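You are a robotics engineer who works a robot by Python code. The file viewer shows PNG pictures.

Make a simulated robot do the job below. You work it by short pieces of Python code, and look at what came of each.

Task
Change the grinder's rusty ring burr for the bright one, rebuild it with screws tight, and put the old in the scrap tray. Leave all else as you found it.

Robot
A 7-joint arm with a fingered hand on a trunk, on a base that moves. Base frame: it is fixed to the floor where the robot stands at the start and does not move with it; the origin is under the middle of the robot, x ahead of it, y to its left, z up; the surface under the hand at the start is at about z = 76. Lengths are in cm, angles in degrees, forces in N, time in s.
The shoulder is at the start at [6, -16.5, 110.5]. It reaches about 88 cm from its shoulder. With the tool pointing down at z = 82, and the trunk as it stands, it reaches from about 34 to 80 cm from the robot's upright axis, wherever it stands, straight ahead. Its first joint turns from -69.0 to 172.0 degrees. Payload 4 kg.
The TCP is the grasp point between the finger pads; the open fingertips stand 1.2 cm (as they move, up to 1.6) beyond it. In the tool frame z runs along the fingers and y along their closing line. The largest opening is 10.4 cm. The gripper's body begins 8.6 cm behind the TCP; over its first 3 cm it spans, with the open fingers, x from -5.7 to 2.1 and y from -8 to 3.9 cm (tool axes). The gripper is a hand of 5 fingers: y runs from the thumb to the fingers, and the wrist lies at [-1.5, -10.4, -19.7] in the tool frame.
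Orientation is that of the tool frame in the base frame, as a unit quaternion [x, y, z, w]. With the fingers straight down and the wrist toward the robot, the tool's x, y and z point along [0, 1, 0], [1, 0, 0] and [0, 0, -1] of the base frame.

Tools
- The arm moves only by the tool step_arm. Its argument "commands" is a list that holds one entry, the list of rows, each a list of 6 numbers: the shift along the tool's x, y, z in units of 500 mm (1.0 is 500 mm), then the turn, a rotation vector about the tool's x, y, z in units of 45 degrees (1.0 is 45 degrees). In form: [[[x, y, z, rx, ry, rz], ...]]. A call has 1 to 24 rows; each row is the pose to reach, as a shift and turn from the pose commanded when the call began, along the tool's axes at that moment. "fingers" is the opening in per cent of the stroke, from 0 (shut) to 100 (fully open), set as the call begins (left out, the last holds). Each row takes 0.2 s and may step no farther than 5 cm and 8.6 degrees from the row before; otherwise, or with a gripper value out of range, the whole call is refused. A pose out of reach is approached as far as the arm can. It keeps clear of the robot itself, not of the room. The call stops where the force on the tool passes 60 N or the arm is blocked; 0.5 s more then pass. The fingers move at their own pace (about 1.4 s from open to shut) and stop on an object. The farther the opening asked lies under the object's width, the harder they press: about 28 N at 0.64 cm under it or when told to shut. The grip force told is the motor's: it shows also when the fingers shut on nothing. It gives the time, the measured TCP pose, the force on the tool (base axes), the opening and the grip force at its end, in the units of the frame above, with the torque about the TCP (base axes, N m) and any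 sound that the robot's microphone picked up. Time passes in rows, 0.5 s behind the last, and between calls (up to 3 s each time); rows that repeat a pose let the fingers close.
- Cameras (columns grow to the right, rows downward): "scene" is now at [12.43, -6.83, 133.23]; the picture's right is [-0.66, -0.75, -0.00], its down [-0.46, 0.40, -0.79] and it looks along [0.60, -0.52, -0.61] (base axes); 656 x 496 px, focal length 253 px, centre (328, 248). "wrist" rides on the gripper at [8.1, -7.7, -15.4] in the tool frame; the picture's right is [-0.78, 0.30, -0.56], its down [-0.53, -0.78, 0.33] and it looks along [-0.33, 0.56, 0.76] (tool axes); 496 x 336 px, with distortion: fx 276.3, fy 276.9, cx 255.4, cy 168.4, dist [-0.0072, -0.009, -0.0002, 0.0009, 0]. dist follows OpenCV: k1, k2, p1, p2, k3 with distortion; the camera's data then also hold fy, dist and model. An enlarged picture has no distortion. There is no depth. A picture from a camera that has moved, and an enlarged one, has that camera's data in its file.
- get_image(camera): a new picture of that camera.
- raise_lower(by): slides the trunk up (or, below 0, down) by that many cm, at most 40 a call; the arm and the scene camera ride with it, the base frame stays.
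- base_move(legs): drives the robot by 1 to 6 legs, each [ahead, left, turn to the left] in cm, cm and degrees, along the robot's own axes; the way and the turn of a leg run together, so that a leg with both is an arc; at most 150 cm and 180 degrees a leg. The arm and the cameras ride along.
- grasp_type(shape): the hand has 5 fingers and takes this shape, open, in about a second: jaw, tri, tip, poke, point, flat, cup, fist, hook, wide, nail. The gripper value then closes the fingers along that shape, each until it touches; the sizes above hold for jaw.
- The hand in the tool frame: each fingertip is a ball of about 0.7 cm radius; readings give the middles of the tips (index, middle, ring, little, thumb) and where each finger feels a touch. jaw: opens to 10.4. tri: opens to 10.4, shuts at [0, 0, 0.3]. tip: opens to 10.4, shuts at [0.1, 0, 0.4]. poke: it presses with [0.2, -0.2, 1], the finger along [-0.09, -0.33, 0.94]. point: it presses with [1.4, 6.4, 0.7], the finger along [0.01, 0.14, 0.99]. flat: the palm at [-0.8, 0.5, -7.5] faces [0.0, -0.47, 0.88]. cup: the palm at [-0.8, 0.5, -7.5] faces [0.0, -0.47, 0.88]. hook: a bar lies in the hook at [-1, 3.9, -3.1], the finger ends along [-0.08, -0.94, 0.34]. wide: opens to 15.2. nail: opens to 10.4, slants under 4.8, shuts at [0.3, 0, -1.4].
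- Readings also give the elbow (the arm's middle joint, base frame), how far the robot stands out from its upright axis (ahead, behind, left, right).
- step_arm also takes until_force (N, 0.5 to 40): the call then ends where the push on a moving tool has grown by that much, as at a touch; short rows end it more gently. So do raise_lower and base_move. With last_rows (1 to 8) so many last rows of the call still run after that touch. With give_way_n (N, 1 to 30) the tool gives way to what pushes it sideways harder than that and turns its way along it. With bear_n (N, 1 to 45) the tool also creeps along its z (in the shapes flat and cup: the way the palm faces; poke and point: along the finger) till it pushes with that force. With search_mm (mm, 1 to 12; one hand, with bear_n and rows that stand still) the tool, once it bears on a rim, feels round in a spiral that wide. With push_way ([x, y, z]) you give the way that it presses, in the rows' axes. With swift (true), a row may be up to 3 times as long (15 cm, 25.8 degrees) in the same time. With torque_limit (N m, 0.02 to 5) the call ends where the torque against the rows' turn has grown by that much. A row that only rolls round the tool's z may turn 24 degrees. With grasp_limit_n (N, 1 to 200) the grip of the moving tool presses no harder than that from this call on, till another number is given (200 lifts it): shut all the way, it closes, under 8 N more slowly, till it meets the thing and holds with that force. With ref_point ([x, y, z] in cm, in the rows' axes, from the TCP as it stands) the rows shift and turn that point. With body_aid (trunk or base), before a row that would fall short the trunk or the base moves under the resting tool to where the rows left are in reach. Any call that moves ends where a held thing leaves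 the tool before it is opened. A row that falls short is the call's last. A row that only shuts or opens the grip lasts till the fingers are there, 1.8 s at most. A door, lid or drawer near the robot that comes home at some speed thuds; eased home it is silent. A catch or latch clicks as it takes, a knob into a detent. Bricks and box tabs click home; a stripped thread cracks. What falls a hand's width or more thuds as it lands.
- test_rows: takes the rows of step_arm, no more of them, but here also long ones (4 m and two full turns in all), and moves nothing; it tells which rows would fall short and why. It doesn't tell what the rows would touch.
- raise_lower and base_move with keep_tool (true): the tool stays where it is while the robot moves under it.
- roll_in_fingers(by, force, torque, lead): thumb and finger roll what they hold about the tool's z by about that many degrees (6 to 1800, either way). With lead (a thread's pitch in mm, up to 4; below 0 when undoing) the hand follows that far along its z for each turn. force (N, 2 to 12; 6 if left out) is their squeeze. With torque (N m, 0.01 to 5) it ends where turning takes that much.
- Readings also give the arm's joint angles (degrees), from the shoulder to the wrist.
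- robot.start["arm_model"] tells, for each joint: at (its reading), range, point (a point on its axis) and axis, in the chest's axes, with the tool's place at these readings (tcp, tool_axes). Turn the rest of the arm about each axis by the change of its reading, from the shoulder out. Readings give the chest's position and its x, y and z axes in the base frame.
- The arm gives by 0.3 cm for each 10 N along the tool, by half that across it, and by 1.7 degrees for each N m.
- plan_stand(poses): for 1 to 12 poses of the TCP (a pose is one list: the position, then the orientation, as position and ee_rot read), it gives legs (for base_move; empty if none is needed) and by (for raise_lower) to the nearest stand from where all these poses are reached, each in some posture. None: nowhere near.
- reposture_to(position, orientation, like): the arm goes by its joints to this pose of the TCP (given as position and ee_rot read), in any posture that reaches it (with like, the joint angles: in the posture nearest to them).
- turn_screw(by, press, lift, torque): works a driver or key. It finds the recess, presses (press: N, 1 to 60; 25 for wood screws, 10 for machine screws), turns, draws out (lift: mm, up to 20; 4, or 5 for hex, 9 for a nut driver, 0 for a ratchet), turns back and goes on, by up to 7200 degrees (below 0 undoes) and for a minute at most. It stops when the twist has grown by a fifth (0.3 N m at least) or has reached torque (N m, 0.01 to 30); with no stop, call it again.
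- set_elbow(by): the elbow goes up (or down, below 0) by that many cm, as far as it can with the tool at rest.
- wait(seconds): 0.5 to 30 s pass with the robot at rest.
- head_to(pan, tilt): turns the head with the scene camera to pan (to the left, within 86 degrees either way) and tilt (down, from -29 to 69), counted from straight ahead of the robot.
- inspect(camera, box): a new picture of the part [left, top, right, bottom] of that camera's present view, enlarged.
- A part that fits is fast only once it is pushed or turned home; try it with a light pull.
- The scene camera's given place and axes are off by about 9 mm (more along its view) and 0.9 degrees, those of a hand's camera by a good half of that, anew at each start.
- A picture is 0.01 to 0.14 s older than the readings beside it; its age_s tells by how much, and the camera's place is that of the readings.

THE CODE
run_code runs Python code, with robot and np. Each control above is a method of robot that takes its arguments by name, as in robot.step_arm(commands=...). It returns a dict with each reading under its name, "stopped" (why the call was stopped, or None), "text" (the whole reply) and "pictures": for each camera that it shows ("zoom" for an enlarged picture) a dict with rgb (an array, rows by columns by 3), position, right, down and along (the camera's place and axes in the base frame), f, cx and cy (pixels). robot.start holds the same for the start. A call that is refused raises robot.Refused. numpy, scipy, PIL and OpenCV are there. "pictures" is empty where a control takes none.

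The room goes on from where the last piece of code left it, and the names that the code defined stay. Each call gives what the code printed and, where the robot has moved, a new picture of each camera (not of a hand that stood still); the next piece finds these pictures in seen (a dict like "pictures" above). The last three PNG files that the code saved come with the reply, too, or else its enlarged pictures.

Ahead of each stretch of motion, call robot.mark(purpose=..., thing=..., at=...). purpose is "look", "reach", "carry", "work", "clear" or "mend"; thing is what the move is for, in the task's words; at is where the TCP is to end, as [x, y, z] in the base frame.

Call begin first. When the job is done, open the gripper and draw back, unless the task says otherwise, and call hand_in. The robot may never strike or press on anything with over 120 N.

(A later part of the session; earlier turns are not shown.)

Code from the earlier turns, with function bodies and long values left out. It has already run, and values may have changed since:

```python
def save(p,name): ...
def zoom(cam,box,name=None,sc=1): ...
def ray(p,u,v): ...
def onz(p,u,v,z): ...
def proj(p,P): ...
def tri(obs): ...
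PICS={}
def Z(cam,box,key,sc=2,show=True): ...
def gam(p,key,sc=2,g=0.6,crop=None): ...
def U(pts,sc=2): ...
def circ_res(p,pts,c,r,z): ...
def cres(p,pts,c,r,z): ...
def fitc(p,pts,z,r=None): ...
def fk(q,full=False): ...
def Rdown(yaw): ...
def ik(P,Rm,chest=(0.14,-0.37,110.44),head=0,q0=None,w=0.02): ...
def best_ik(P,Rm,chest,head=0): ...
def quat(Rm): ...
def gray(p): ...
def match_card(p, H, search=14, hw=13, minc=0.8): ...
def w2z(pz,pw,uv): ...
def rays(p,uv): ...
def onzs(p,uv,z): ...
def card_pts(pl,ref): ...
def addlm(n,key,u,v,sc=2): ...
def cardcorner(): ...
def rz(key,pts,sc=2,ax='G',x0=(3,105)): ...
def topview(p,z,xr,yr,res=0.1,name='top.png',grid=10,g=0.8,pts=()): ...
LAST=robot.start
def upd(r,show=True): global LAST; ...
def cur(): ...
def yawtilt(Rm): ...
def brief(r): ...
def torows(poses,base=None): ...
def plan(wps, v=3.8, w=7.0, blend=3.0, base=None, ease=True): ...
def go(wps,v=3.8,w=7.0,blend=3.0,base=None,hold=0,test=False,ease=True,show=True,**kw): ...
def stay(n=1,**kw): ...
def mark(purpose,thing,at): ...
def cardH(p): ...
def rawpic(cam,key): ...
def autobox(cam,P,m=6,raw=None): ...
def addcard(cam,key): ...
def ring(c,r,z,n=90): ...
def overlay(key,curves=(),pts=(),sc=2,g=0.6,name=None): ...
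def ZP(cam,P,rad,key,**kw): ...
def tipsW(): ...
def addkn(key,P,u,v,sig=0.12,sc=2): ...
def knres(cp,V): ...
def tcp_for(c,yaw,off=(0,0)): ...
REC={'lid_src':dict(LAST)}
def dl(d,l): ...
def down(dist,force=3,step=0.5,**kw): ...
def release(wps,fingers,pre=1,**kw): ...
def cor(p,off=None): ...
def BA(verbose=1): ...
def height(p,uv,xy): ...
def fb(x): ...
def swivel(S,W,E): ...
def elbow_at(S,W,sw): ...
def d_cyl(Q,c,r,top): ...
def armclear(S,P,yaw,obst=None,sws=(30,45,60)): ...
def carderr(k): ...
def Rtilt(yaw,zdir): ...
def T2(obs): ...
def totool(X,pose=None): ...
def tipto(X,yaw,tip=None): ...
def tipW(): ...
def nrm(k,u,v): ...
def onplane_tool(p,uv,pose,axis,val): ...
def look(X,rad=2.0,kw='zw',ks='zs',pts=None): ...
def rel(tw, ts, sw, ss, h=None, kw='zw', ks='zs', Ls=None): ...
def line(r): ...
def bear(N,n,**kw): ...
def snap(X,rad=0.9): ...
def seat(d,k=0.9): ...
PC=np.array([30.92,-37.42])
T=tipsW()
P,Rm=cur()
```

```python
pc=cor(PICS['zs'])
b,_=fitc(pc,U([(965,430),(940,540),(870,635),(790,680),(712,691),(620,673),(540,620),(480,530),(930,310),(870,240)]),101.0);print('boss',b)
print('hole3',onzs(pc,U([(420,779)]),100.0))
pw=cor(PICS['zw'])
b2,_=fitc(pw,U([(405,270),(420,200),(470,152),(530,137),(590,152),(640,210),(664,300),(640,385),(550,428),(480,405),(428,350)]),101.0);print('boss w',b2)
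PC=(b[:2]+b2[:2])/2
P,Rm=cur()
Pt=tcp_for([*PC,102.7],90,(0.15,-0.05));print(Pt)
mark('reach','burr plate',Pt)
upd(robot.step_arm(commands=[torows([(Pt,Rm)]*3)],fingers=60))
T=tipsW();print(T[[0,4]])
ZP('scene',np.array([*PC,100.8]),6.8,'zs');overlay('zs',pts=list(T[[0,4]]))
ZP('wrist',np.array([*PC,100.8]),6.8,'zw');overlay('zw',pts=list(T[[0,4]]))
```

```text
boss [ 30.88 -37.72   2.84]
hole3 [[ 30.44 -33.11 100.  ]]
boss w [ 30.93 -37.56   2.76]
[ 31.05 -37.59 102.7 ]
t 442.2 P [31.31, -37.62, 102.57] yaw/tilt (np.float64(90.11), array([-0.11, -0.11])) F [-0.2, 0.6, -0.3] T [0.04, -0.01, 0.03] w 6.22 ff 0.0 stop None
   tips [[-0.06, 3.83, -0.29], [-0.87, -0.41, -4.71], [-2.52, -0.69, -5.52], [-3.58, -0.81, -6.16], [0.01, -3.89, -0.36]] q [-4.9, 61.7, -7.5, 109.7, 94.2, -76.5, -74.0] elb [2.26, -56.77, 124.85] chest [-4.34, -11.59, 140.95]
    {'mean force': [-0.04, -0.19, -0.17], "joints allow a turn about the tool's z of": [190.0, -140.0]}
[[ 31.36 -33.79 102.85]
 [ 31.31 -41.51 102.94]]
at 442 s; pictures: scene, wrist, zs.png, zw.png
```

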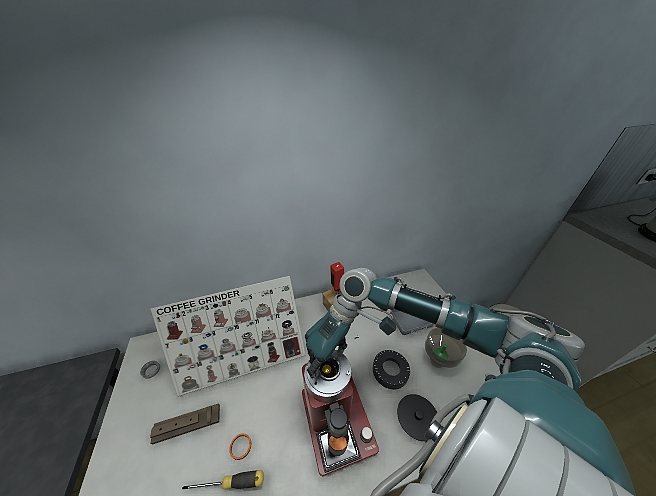

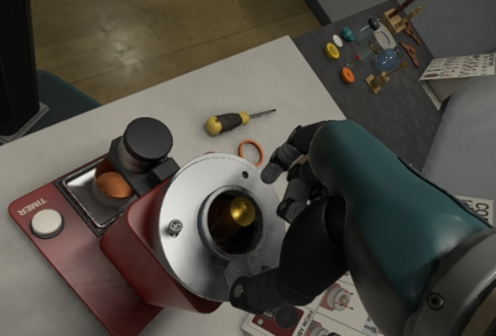

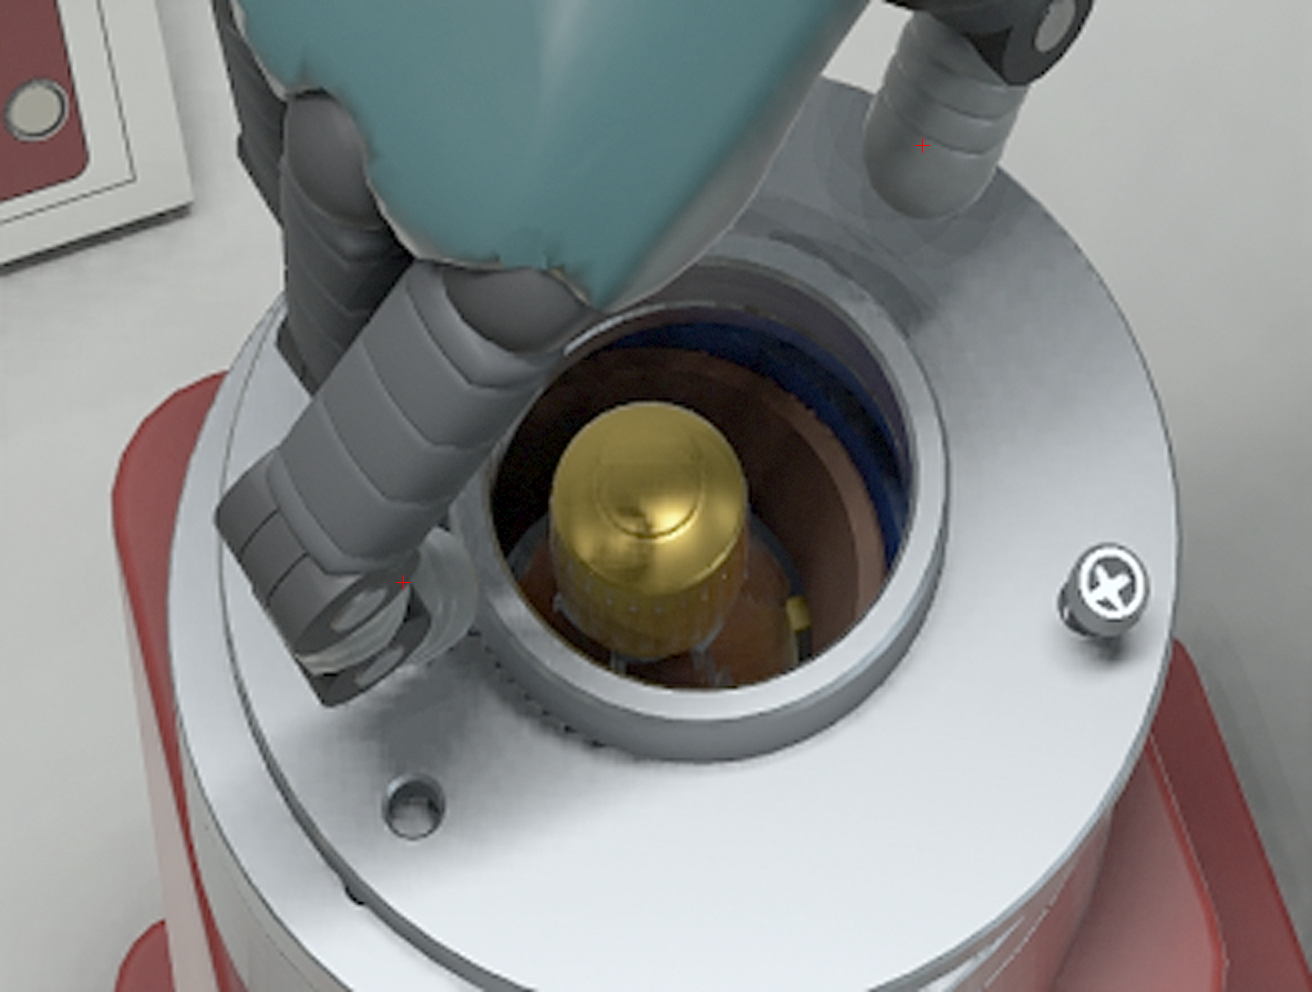

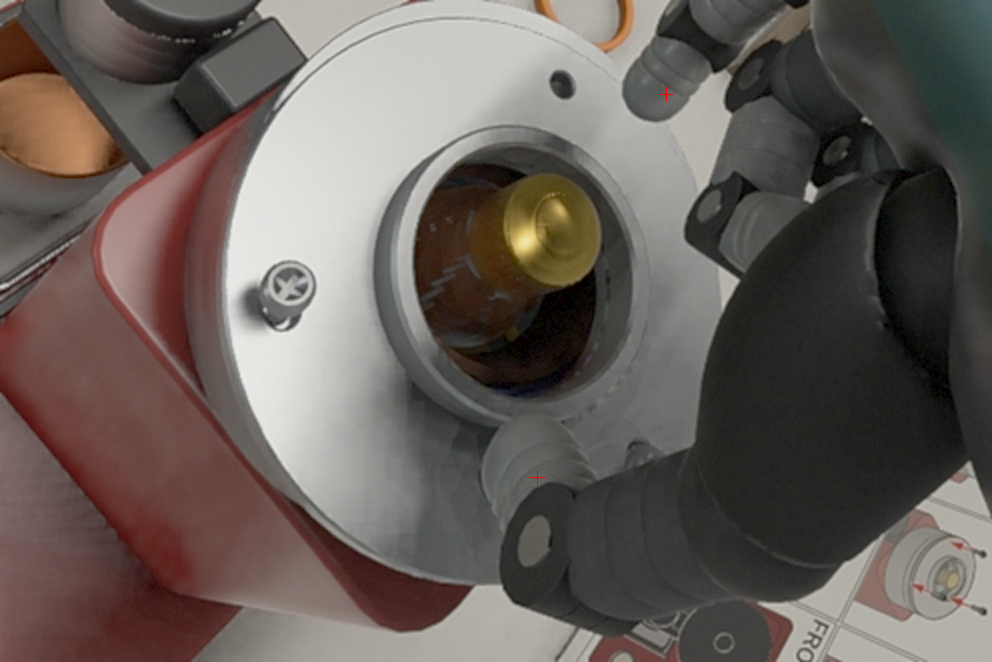

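```python
pw=cor(PICS['zw'])
print('screw1 head?',onzs(pw,U([(640,457)]),101.0),onzs(pw,U([(640,457)]),100.0))
P,Rm=cur()
tgt=np.array([30.9,-37.62])
ps=[(np.array([*tgt,z]),Rm) for z in (102.0,101.4,101.0,100.75,100.5,100.25,100.0)]
upd(robot.step_arm(commands=[torows(ps)],until_force=2.5))
T=tipsW();print(T[[0,4]])
ZP('scene',np.array([*PC,100.8]),6.8,'zs');overlay('zs',pts=list(T[[0,4]]))
ZP('wrist',np.array([*PC,100.8]),6.8,'zw');overlay('zw',pts=list(T[[0,4]]))
```

```text
screw1 head? [[ 34.29 -39.84 101.  ]] [[ 34.93 -39.52 100.  ]]
t 444.2 P [30.78, -37.58, 100.59] yaw/tilt (np.float64(90.11), array([-0.11, -0.  ])) F [0.3, 0.6, 0.8] T [-0.02, -0.01, -0.02] w 6.27 ff 0.0 stop stopped in row 7: the force on the tool changed by as much as was asked; the commanded pose now lies on the row's line, as far along as the tool got
   tips [[-0.06, 3.83, -0.29], [-0.87, -0.41, -4.71], [-2.52, -0.69, -5.52], [-3.58, -0.81, -6.16], [0.01, -3.89, -0.36]] q [-6.3, 60.4, -8.4, 108.4, 92.8, -75.0, -75.9] elb [1.77, -57.01, 123.95] chest [-4.33, -11.6, 140.94]
    {"joints allow a turn about the tool's z of": [200.0, -140.0], 'stopped in row 7': "the force on the tool changed by as much as was asked; the commanded pose now lies on the row's line, as far along as the tool got"}
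[[ 30.83 -33.75 100.88]
 [ 30.78 -41.47 100.95]]
at 444 s; pictures: scene, wrist, zs.png, zw.png
```

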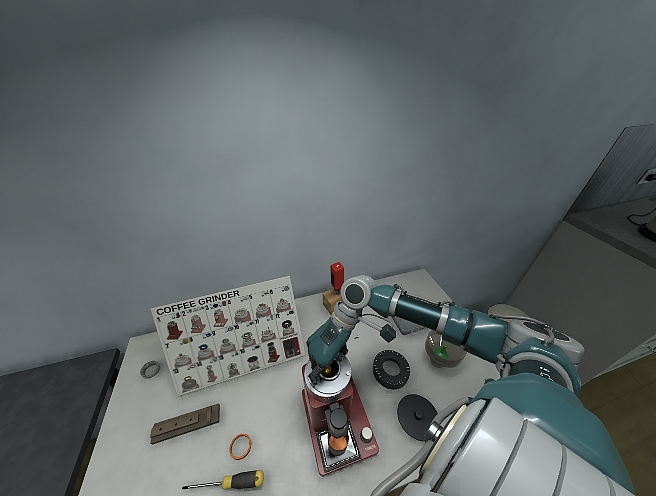

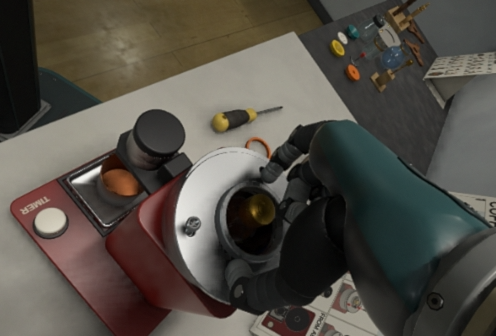

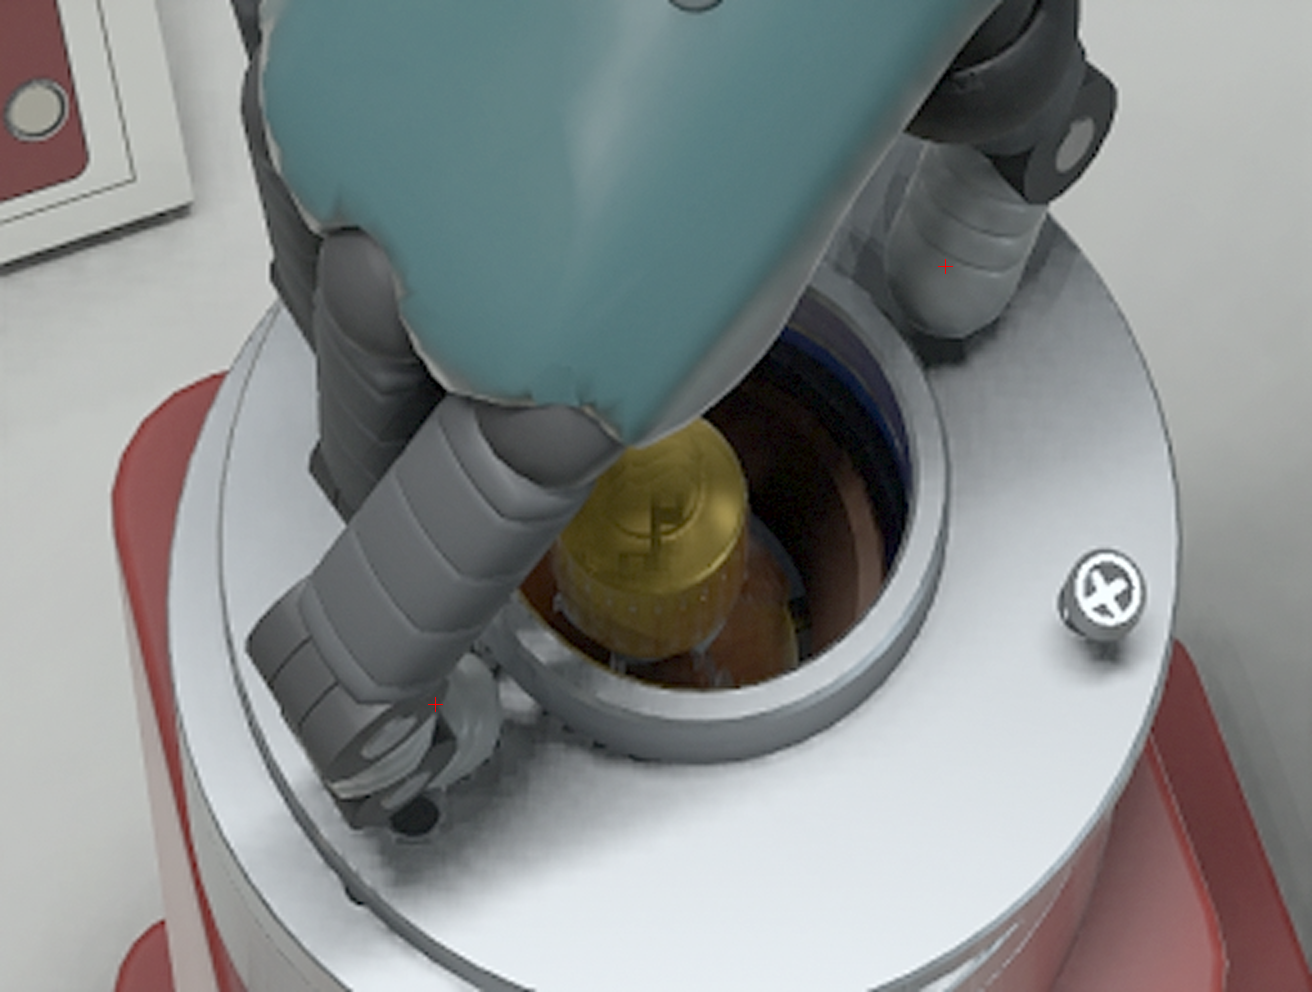

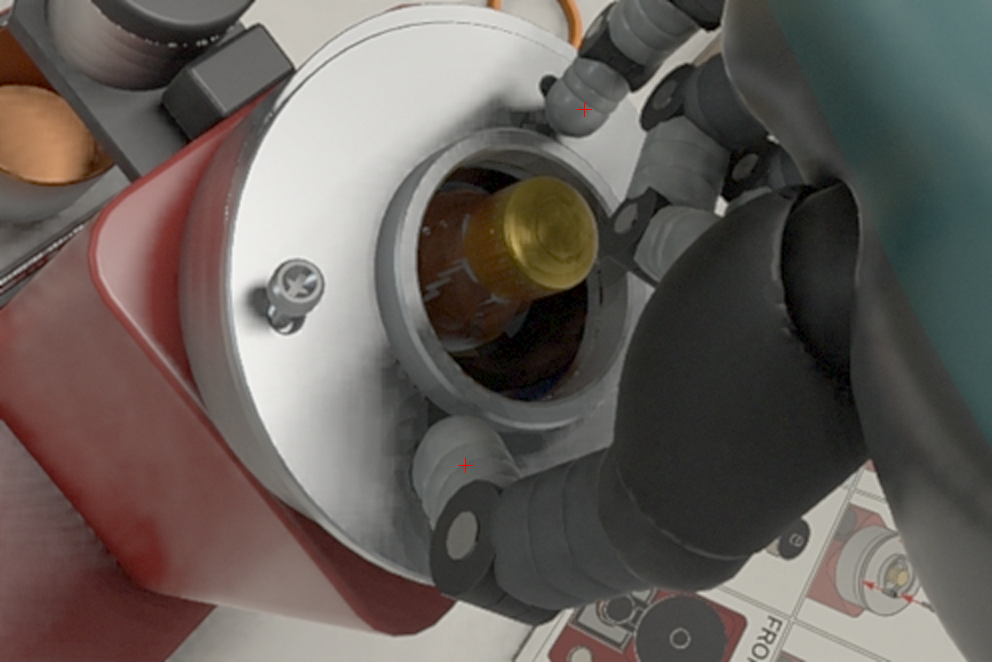

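```python
P,Rm=cur()
mark('work','grip the burr plate by its boss',P-[0,0,0.5])
ps=[(P+[0.05,0,-z],Rm) for z in (0,0,0.15,0.3,0.45,0.6,0.75,0.9,1.05)]
upd(robot.step_arm(commands=[torows(ps)],fingers=52,grasp_limit_n=6,until_force=4))
T=tipsW();print(T[[0,4]])
ZP('scene',np.array([*PC,100.8]),5,'zs');overlay('zs',pts=list(T[[0,4]]))
ZP('wrist',np.array([*PC,100.8]),5,'zw');overlay('zw',pts=list(T[[0,4]]))
```

```text
t 446.4 P [30.8, -37.54, 100.46] yaw/tilt (np.float64(90.11), array([-0.11, -0.  ])) F [-0.4, -1.1, 0.9] T [0.03, 0.0, -0.04] w 5.43 ff 4.4 stop stopped in row 5: the force on the tool changed by as much as was asked; the commanded pose now lies on the row's line, as far along as the tool got
   tips [[0.01, 3.12, -0.83], [-0.81, -0.25, -5.72], [-2.47, -0.5, -6.45], [-3.62, -0.61, -6.85], [-0.03, -3.38, -0.99]] q [-6.1, 60.2, -8.6, 108.0, 92.6, -75.0, -76.2] elb [1.65, -56.95, 123.67] chest [-4.35, -11.6, 140.94]
    {'touch': [[-0.11, 2.95, -0.33], None, None, None, [-0.23, -2.94, -0.22]], "joints allow a turn about the tool's z of": [200.0, -140.0], 'stopped in row 5': "the force on the tool changed by as much as was asked; the commanded pose now lies on the row's line, as far along as the tool got"}
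[[ 30.79 -34.42 101.29]
 [ 30.84 -40.92 101.45]]
at 446 s; pictures: scene, wrist, zs.png, zw.png
```

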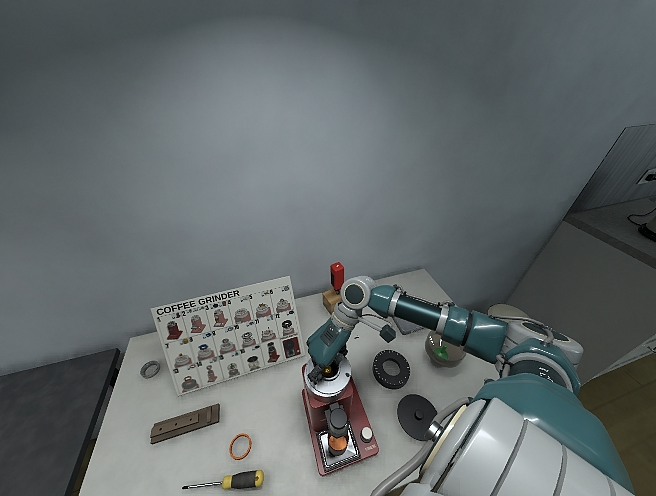

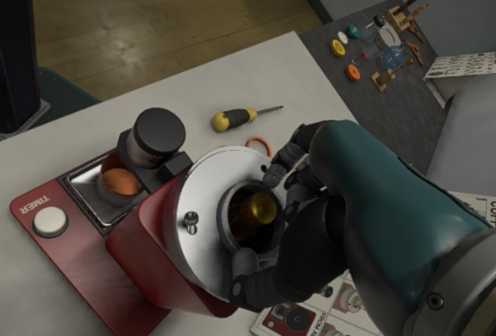

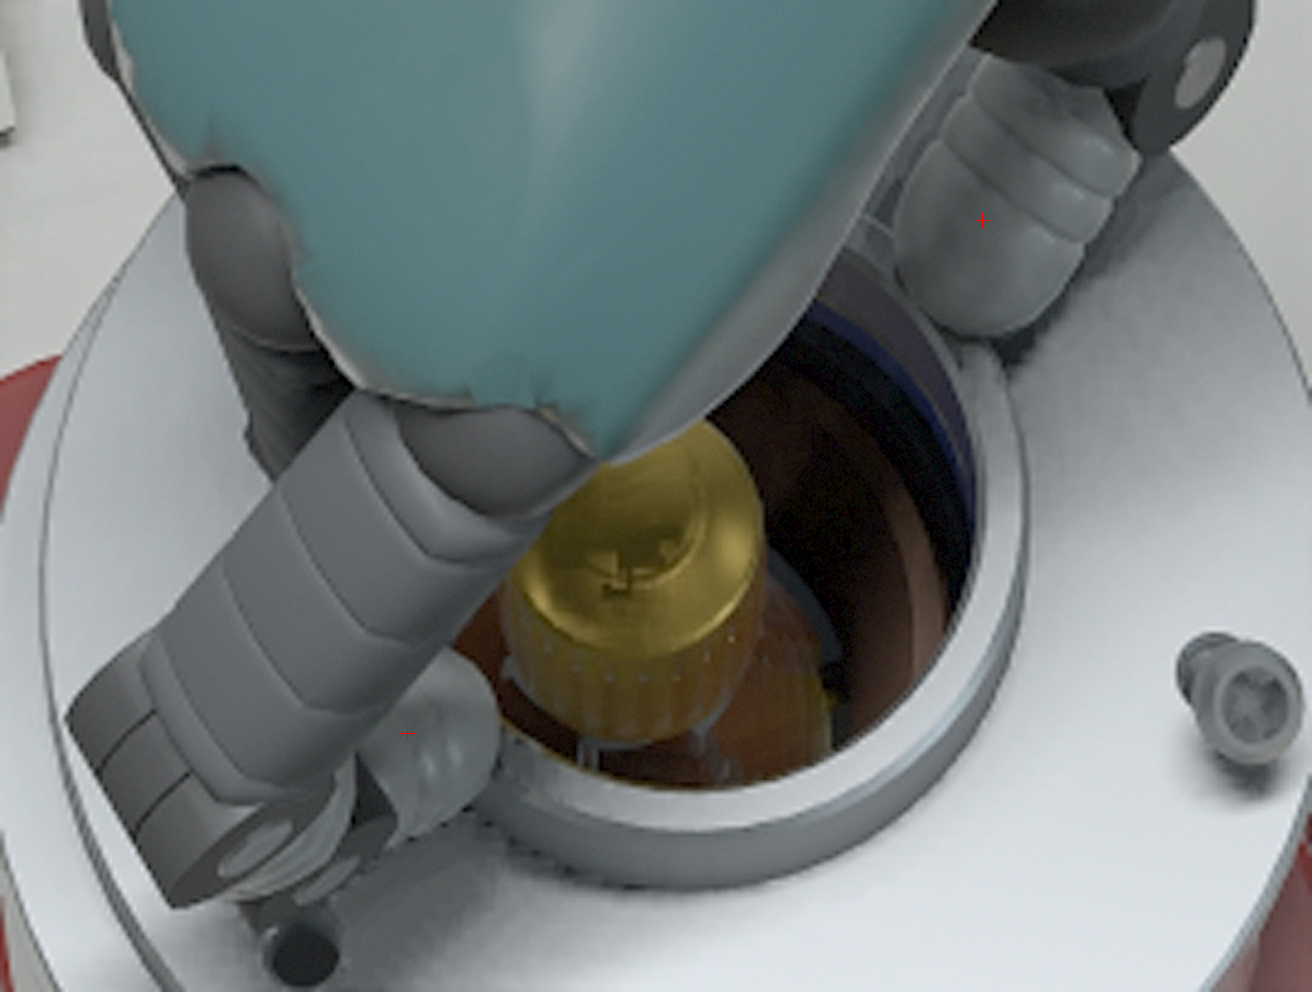

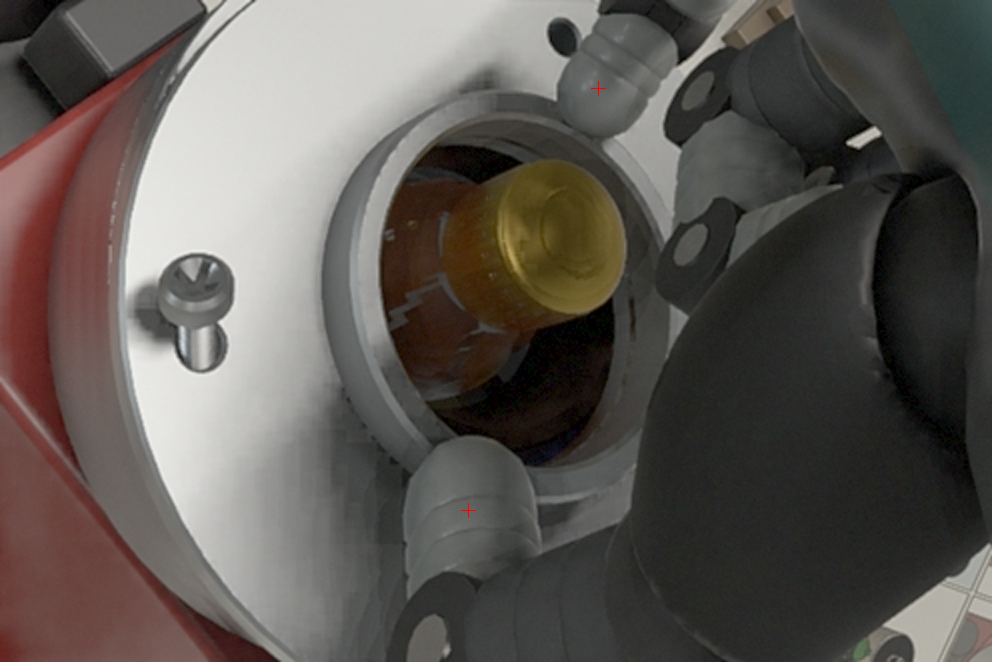

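```python
upd(robot.step_arm(commands=[[[0]*6]*6],bear_n=12,grasp_limit_n=4))
T=tipsW();print(T[[0,4]])
ZP('scene',np.array([*PC,100.8]),5,'zs');overlay('zs',pts=list(T[[0,4]]))
ZP('wrist',np.array([*PC,100.8]),5,'zw');overlay('zw',pts=list(T[[0,4]]))
```

```text
t 447.9 P [30.75, -37.5, 99.89] yaw/tilt (np.float64(90.11), array([0., 0.])) F [-0.9, -0.2, 14.0] T [-0.01, 0.02, -0.02] w 5.25 ff 1.0 stop None
   tips [[0.09, 3.31, -1.07], [-0.84, -0.4, -4.91], [-2.49, -0.61, -5.71], [-3.67, -0.83, -6.32], [-0.01, -3.35, -1.21]] q [-5.9, 59.5, -9.2, 107.0, 92.1, -74.6, -77.1] elb [1.79, -56.69, 123.46] chest [-4.64, -11.52, 141.01]
    {'mean force': [-0.75, -0.13, 5.74], 'touch': [[0.45, 3.0, -0.26], None, None, None, [-0.3, -2.98, -0.33]], "joints allow a turn about the tool's z of": [190.0, -140.0]}
[[ 30.65 -34.19 100.96]
 [ 30.77 -40.85 101.1 ]]
at 448 s; pictures: scene, wrist, zs.png, zw.png
```

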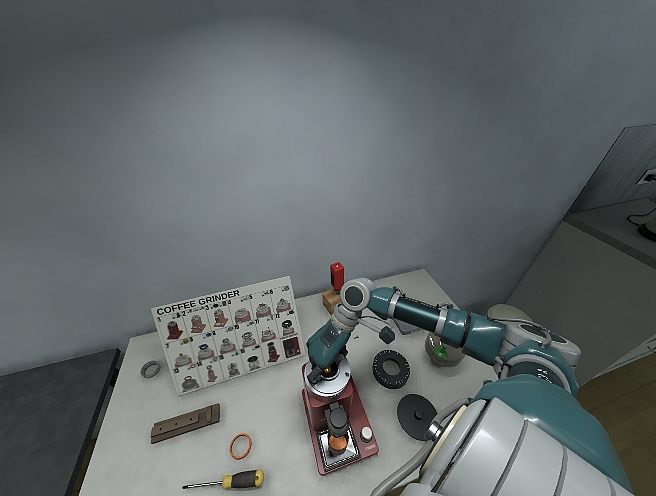

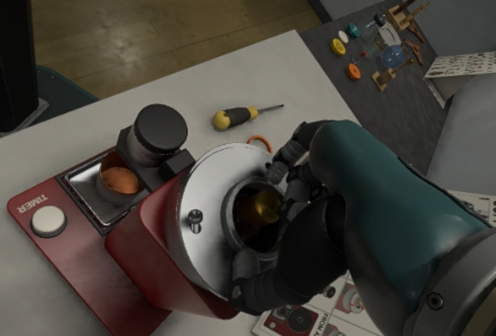

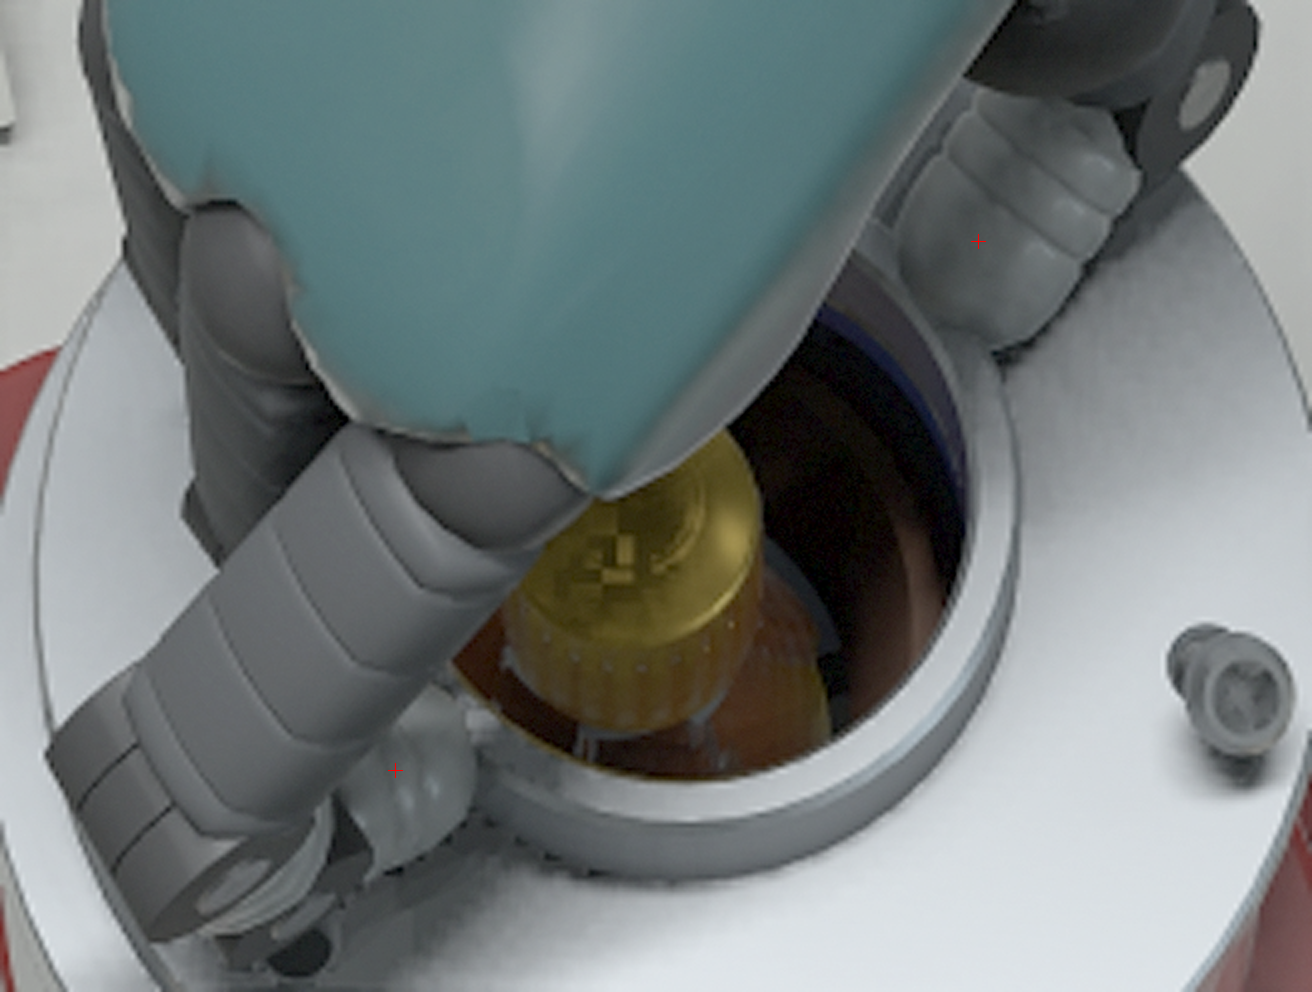

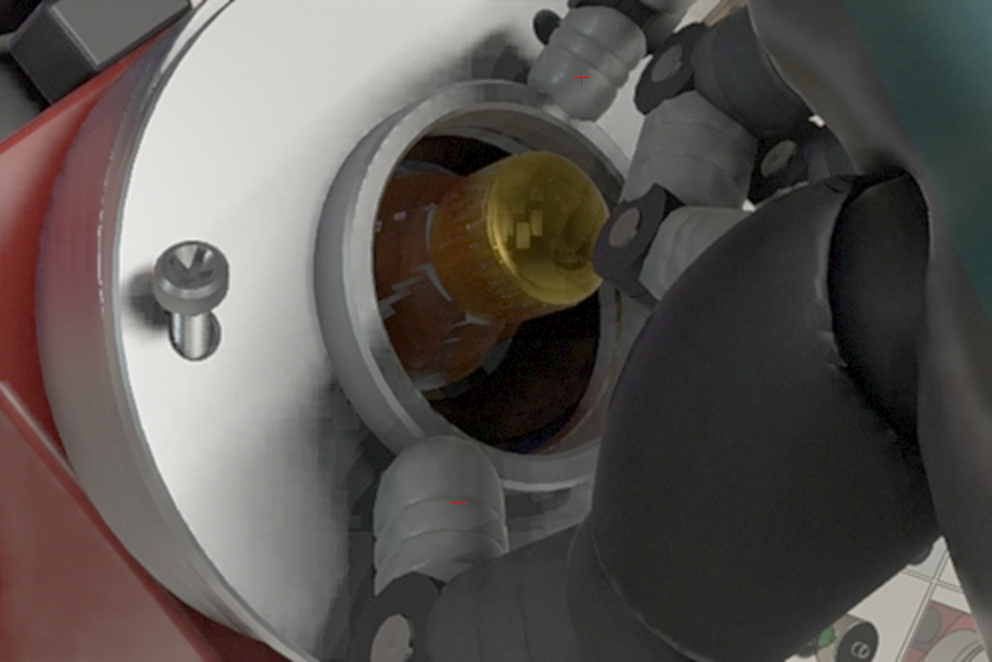

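```python
upd(robot.step_arm(commands=[[[0]*6]*3],fingers=0,grasp_limit_n=10,bear_n=8))
T=tipsW();print(T[[0,4]])
REC['pl_src3']=LAST
P,Rm=cur()
mark('carry','burr plate',P+[0,0,0.6])
upd(robot.step_arm(commands=[torows([(P+[0,0,z],Rm) for z in (0.2,0.45,0.7,0.8,0.8,0.8)])]))
T=tipsW();print(T[[0,4]])
ZP('scene',np.array([*PC,100.8]),6.8,'zs');overlay('zs',pts=list(T[[0,4]]))
ZP('wrist',np.array([*PC,100.8]),6.8,'zw');overlay('zw',pts=list(T[[0,4]]))
```

```text
t 449.3 P [30.76, -37.53, 99.85] yaw/tilt (np.float64(90.11), array([ 0.  , -0.11])) F [-1.5, -0.7, 7.2] T [0.04, 0.0, -0.05] w 5.21 ff 10.1 stop None
   tips [[-0.08, 3.28, -1.05], [-0.87, -0.41, -5.74], [-2.51, -0.43, -6.43], [-3.59, -0.54, -6.97], [0.02, -3.34, -1.23]] q [-6.0, 59.5, -9.2, 107.2, 92.0, -74.6, -77.0] elb [1.65, -56.44, 123.18] chest [-4.53, -11.43, 141.03]
    {'mean force': [-0.73, -0.18, 7.83], 'touch': [[0.03, 2.95, -0.68], None, None, None, [-0.21, -2.97, -0.47]], "joints allow a turn about the tool's z of": [200.0, -140.0]}
[[ 30.83 -34.25 100.89]
 [ 30.75 -40.87 101.09]]
t 450.7 P [30.76, -37.72, 100.12] yaw/tilt (np.float64(90.11), array([-0.11, -0.23])) F [0.5, 0.2, -0.2] T [0.01, -0.03, 0.03] w 5.26 ff 10.3 stop None
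   tips [[0.02, 3.14, -1.0], [-0.9, -0.31, -5.89], [-2.57, -0.51, -6.58], [-3.59, -0.54, -6.97], [0.0, -3.2, -1.08]] q [-6.1, 60.0, -8.9, 107.8, 92.4, -74.8, -76.3] elb [1.77, -56.61, 123.85] chest [-4.33, -11.59, 140.81]
    {'mean force': [0.61, 0.01, -0.05], 'touch': [[0.01, 2.97, -0.37], None, None, None, [-0.19, -2.87, -0.28]], "joints allow a turn about the tool's z of": [200.0, -140.0]}
[[ 30.74 -34.58 101.11]
 [ 30.77 -40.92 101.21]]
at 451 s; pictures: scene, wrist, zs.png, zw.png
```

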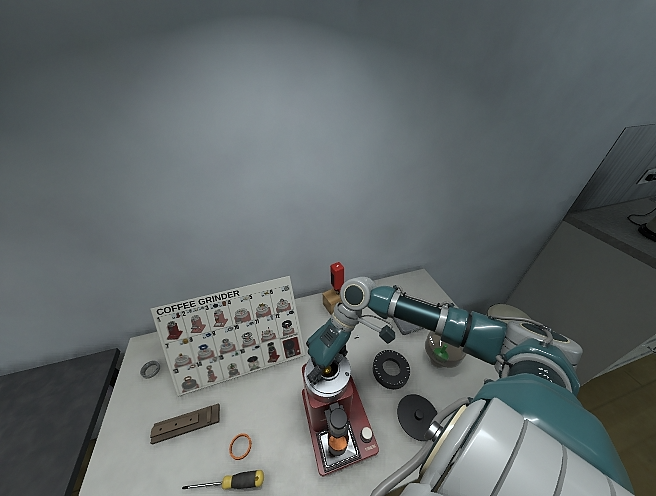

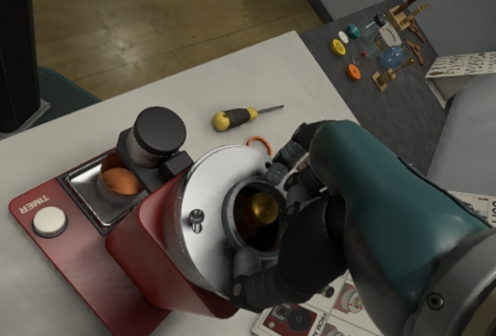

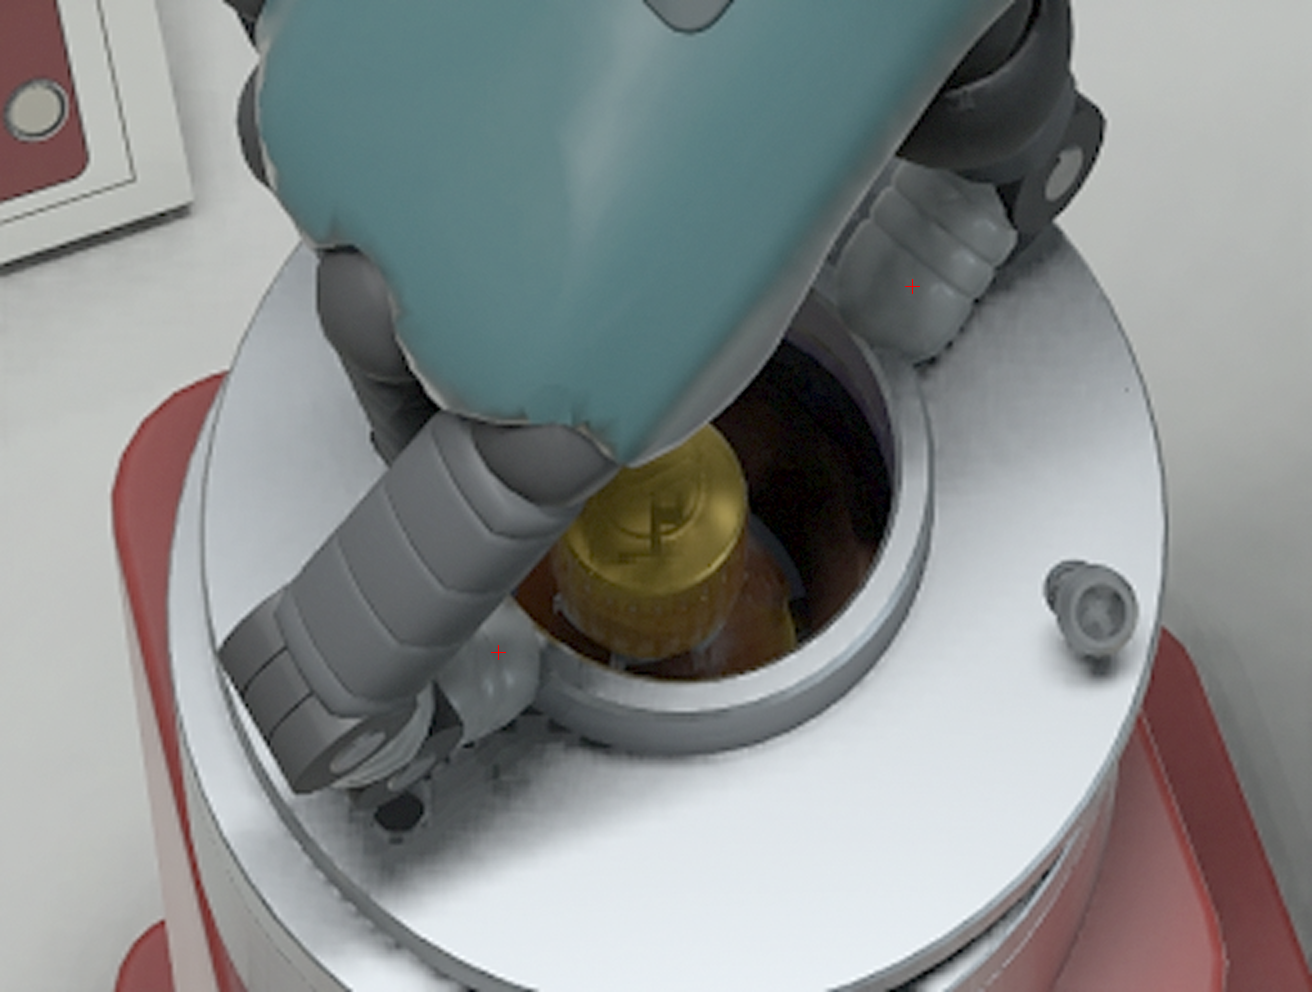

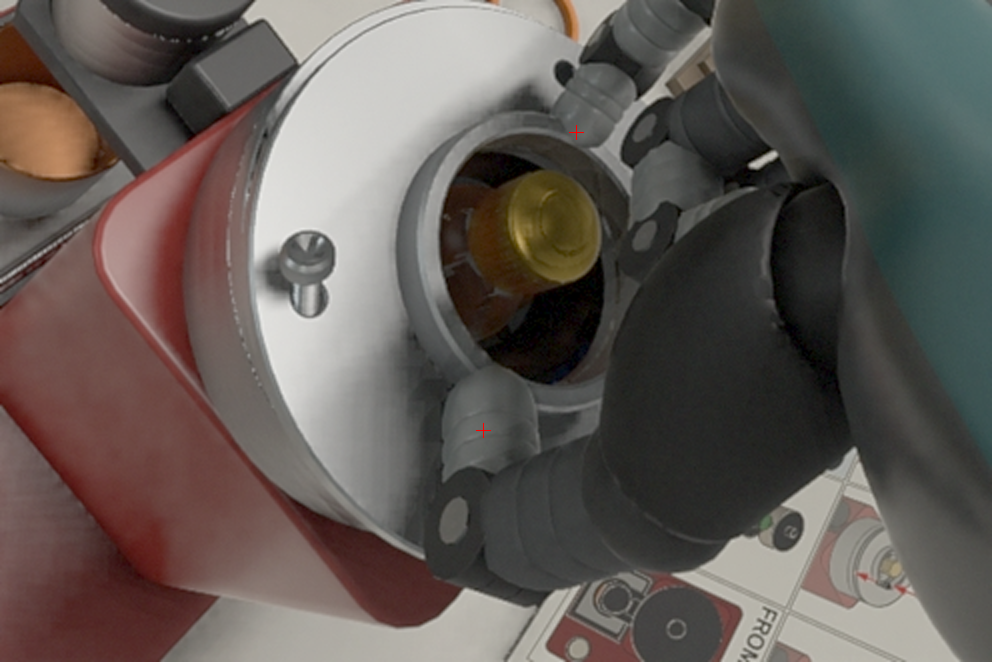

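```python
P,Rm=cur()
upd(robot.step_arm(commands=[torows([(P+[0,0,z],Rm) for z in (0.2,0.45,0.65,0.65,0.65,0.65)])]))
T=tipsW();print(T[[0,4]])
ZP('scene',np.array([*PC,100.8]),6.8,'zs');overlay('zs',pts=list(T[[0,4]]))
ZP('wrist',np.array([*PC,100.8]),6.8,'zw');overlay('zw',pts=list(T[[0,4]]))
```

```text
t 452.0 P [30.63, -37.53, 100.89] yaw/tilt (np.float64(90.11), array([-0.11, -0.23])) F [-0.2, -0.2, -1.0] T [-0.02, 0.02, -0.03] w 5.26 ff 10.1 stop None
   tips [[0.02, 3.14, -1.0], [-0.9, -0.31, -5.89], [-2.57, -0.51, -6.58], [-3.59, -0.54, -6.97], [0.0, -3.2, -1.08]] q [-6.1, 60.5, -8.4, 108.6, 92.8, -75.0, -75.6] elb [1.54, -57.18, 124.1] chest [-4.33, -11.59, 140.81]
    {'mean force': [0.24, -0.14, -1.31], 'touch': [[-0.01, 2.89, -0.34], None, None, None, [-0.16, -2.83, -0.26]], "joints allow a turn about the tool's z of": [200.0, -140.0]}
[[ 30.61 -34.39 101.88]
 [ 30.64 -40.73 101.98]]
at 452 s; pictures: scene, wrist, zs.png, zw.png
```

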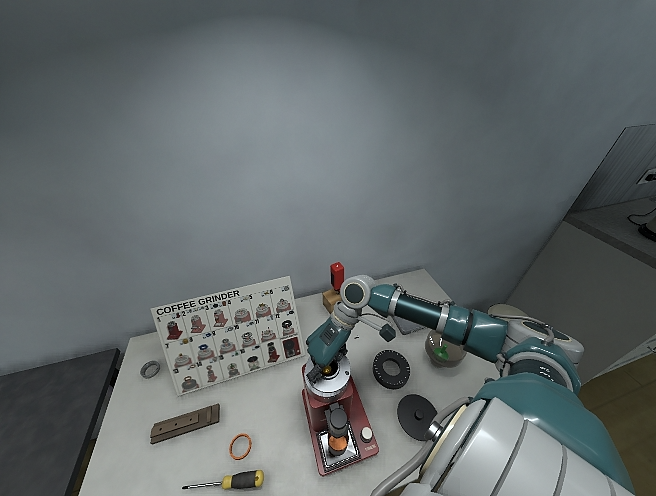

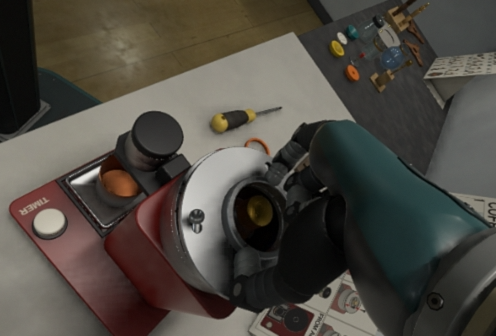

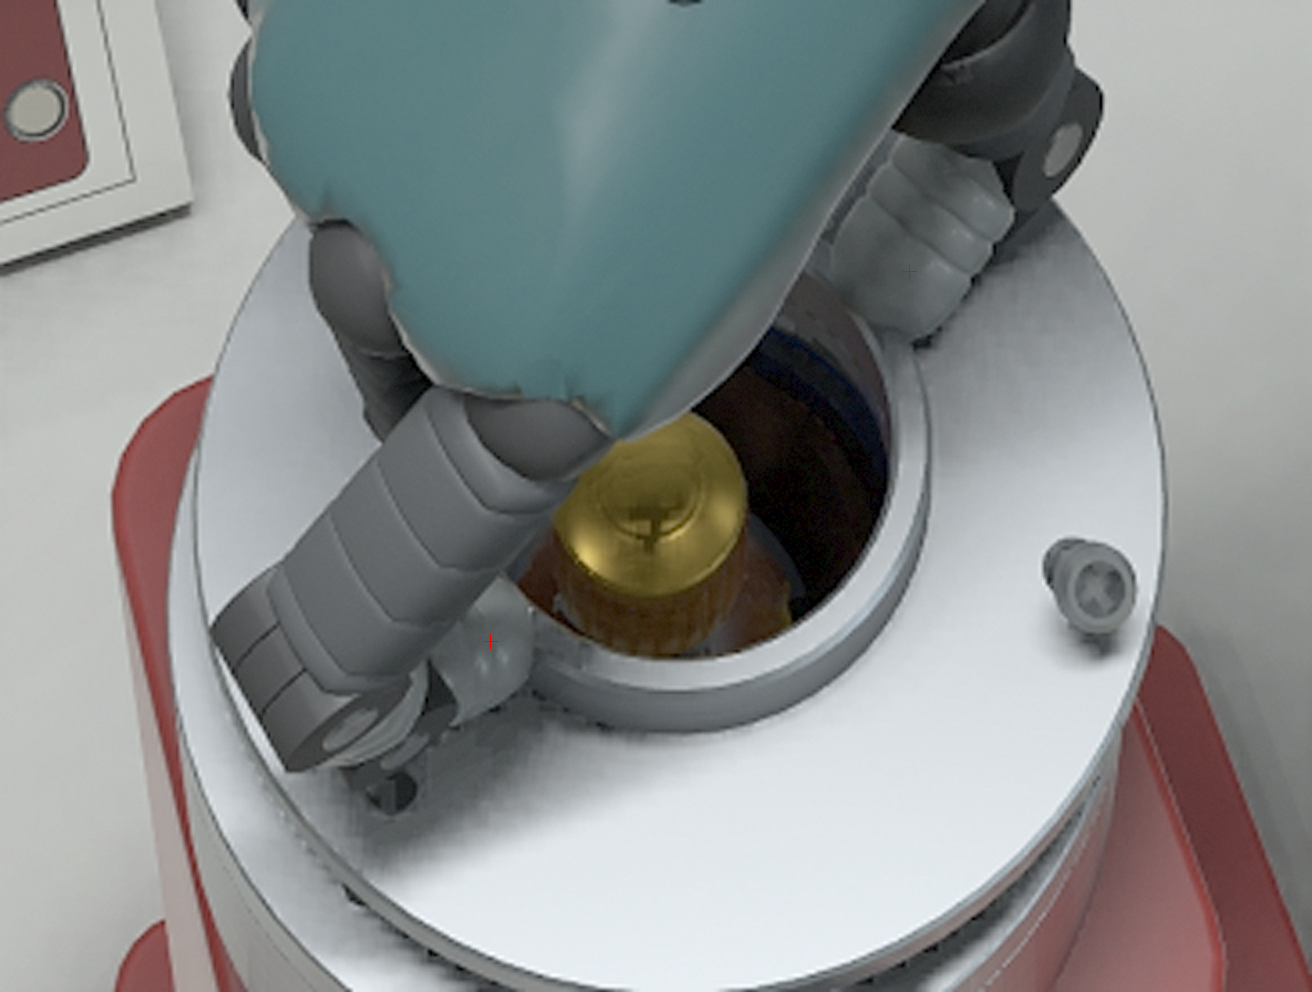

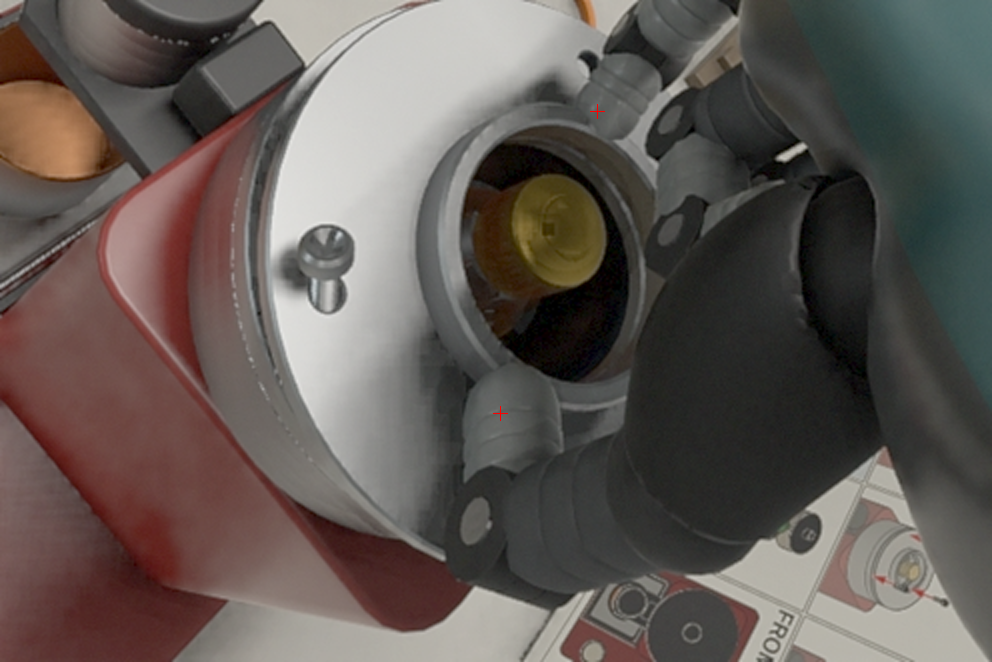

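```python
p=robot.inspect(camera='scene',box=[100,250,560,496])['pictures']['zoom'];p=dict(p);p['cam']='scene';PICS['tb']=p
topview(cor(p),76.0,(0,90),(-100,15),res=0.1,name='top.png')
```

```text
at 452 s; pictures: top.png
```

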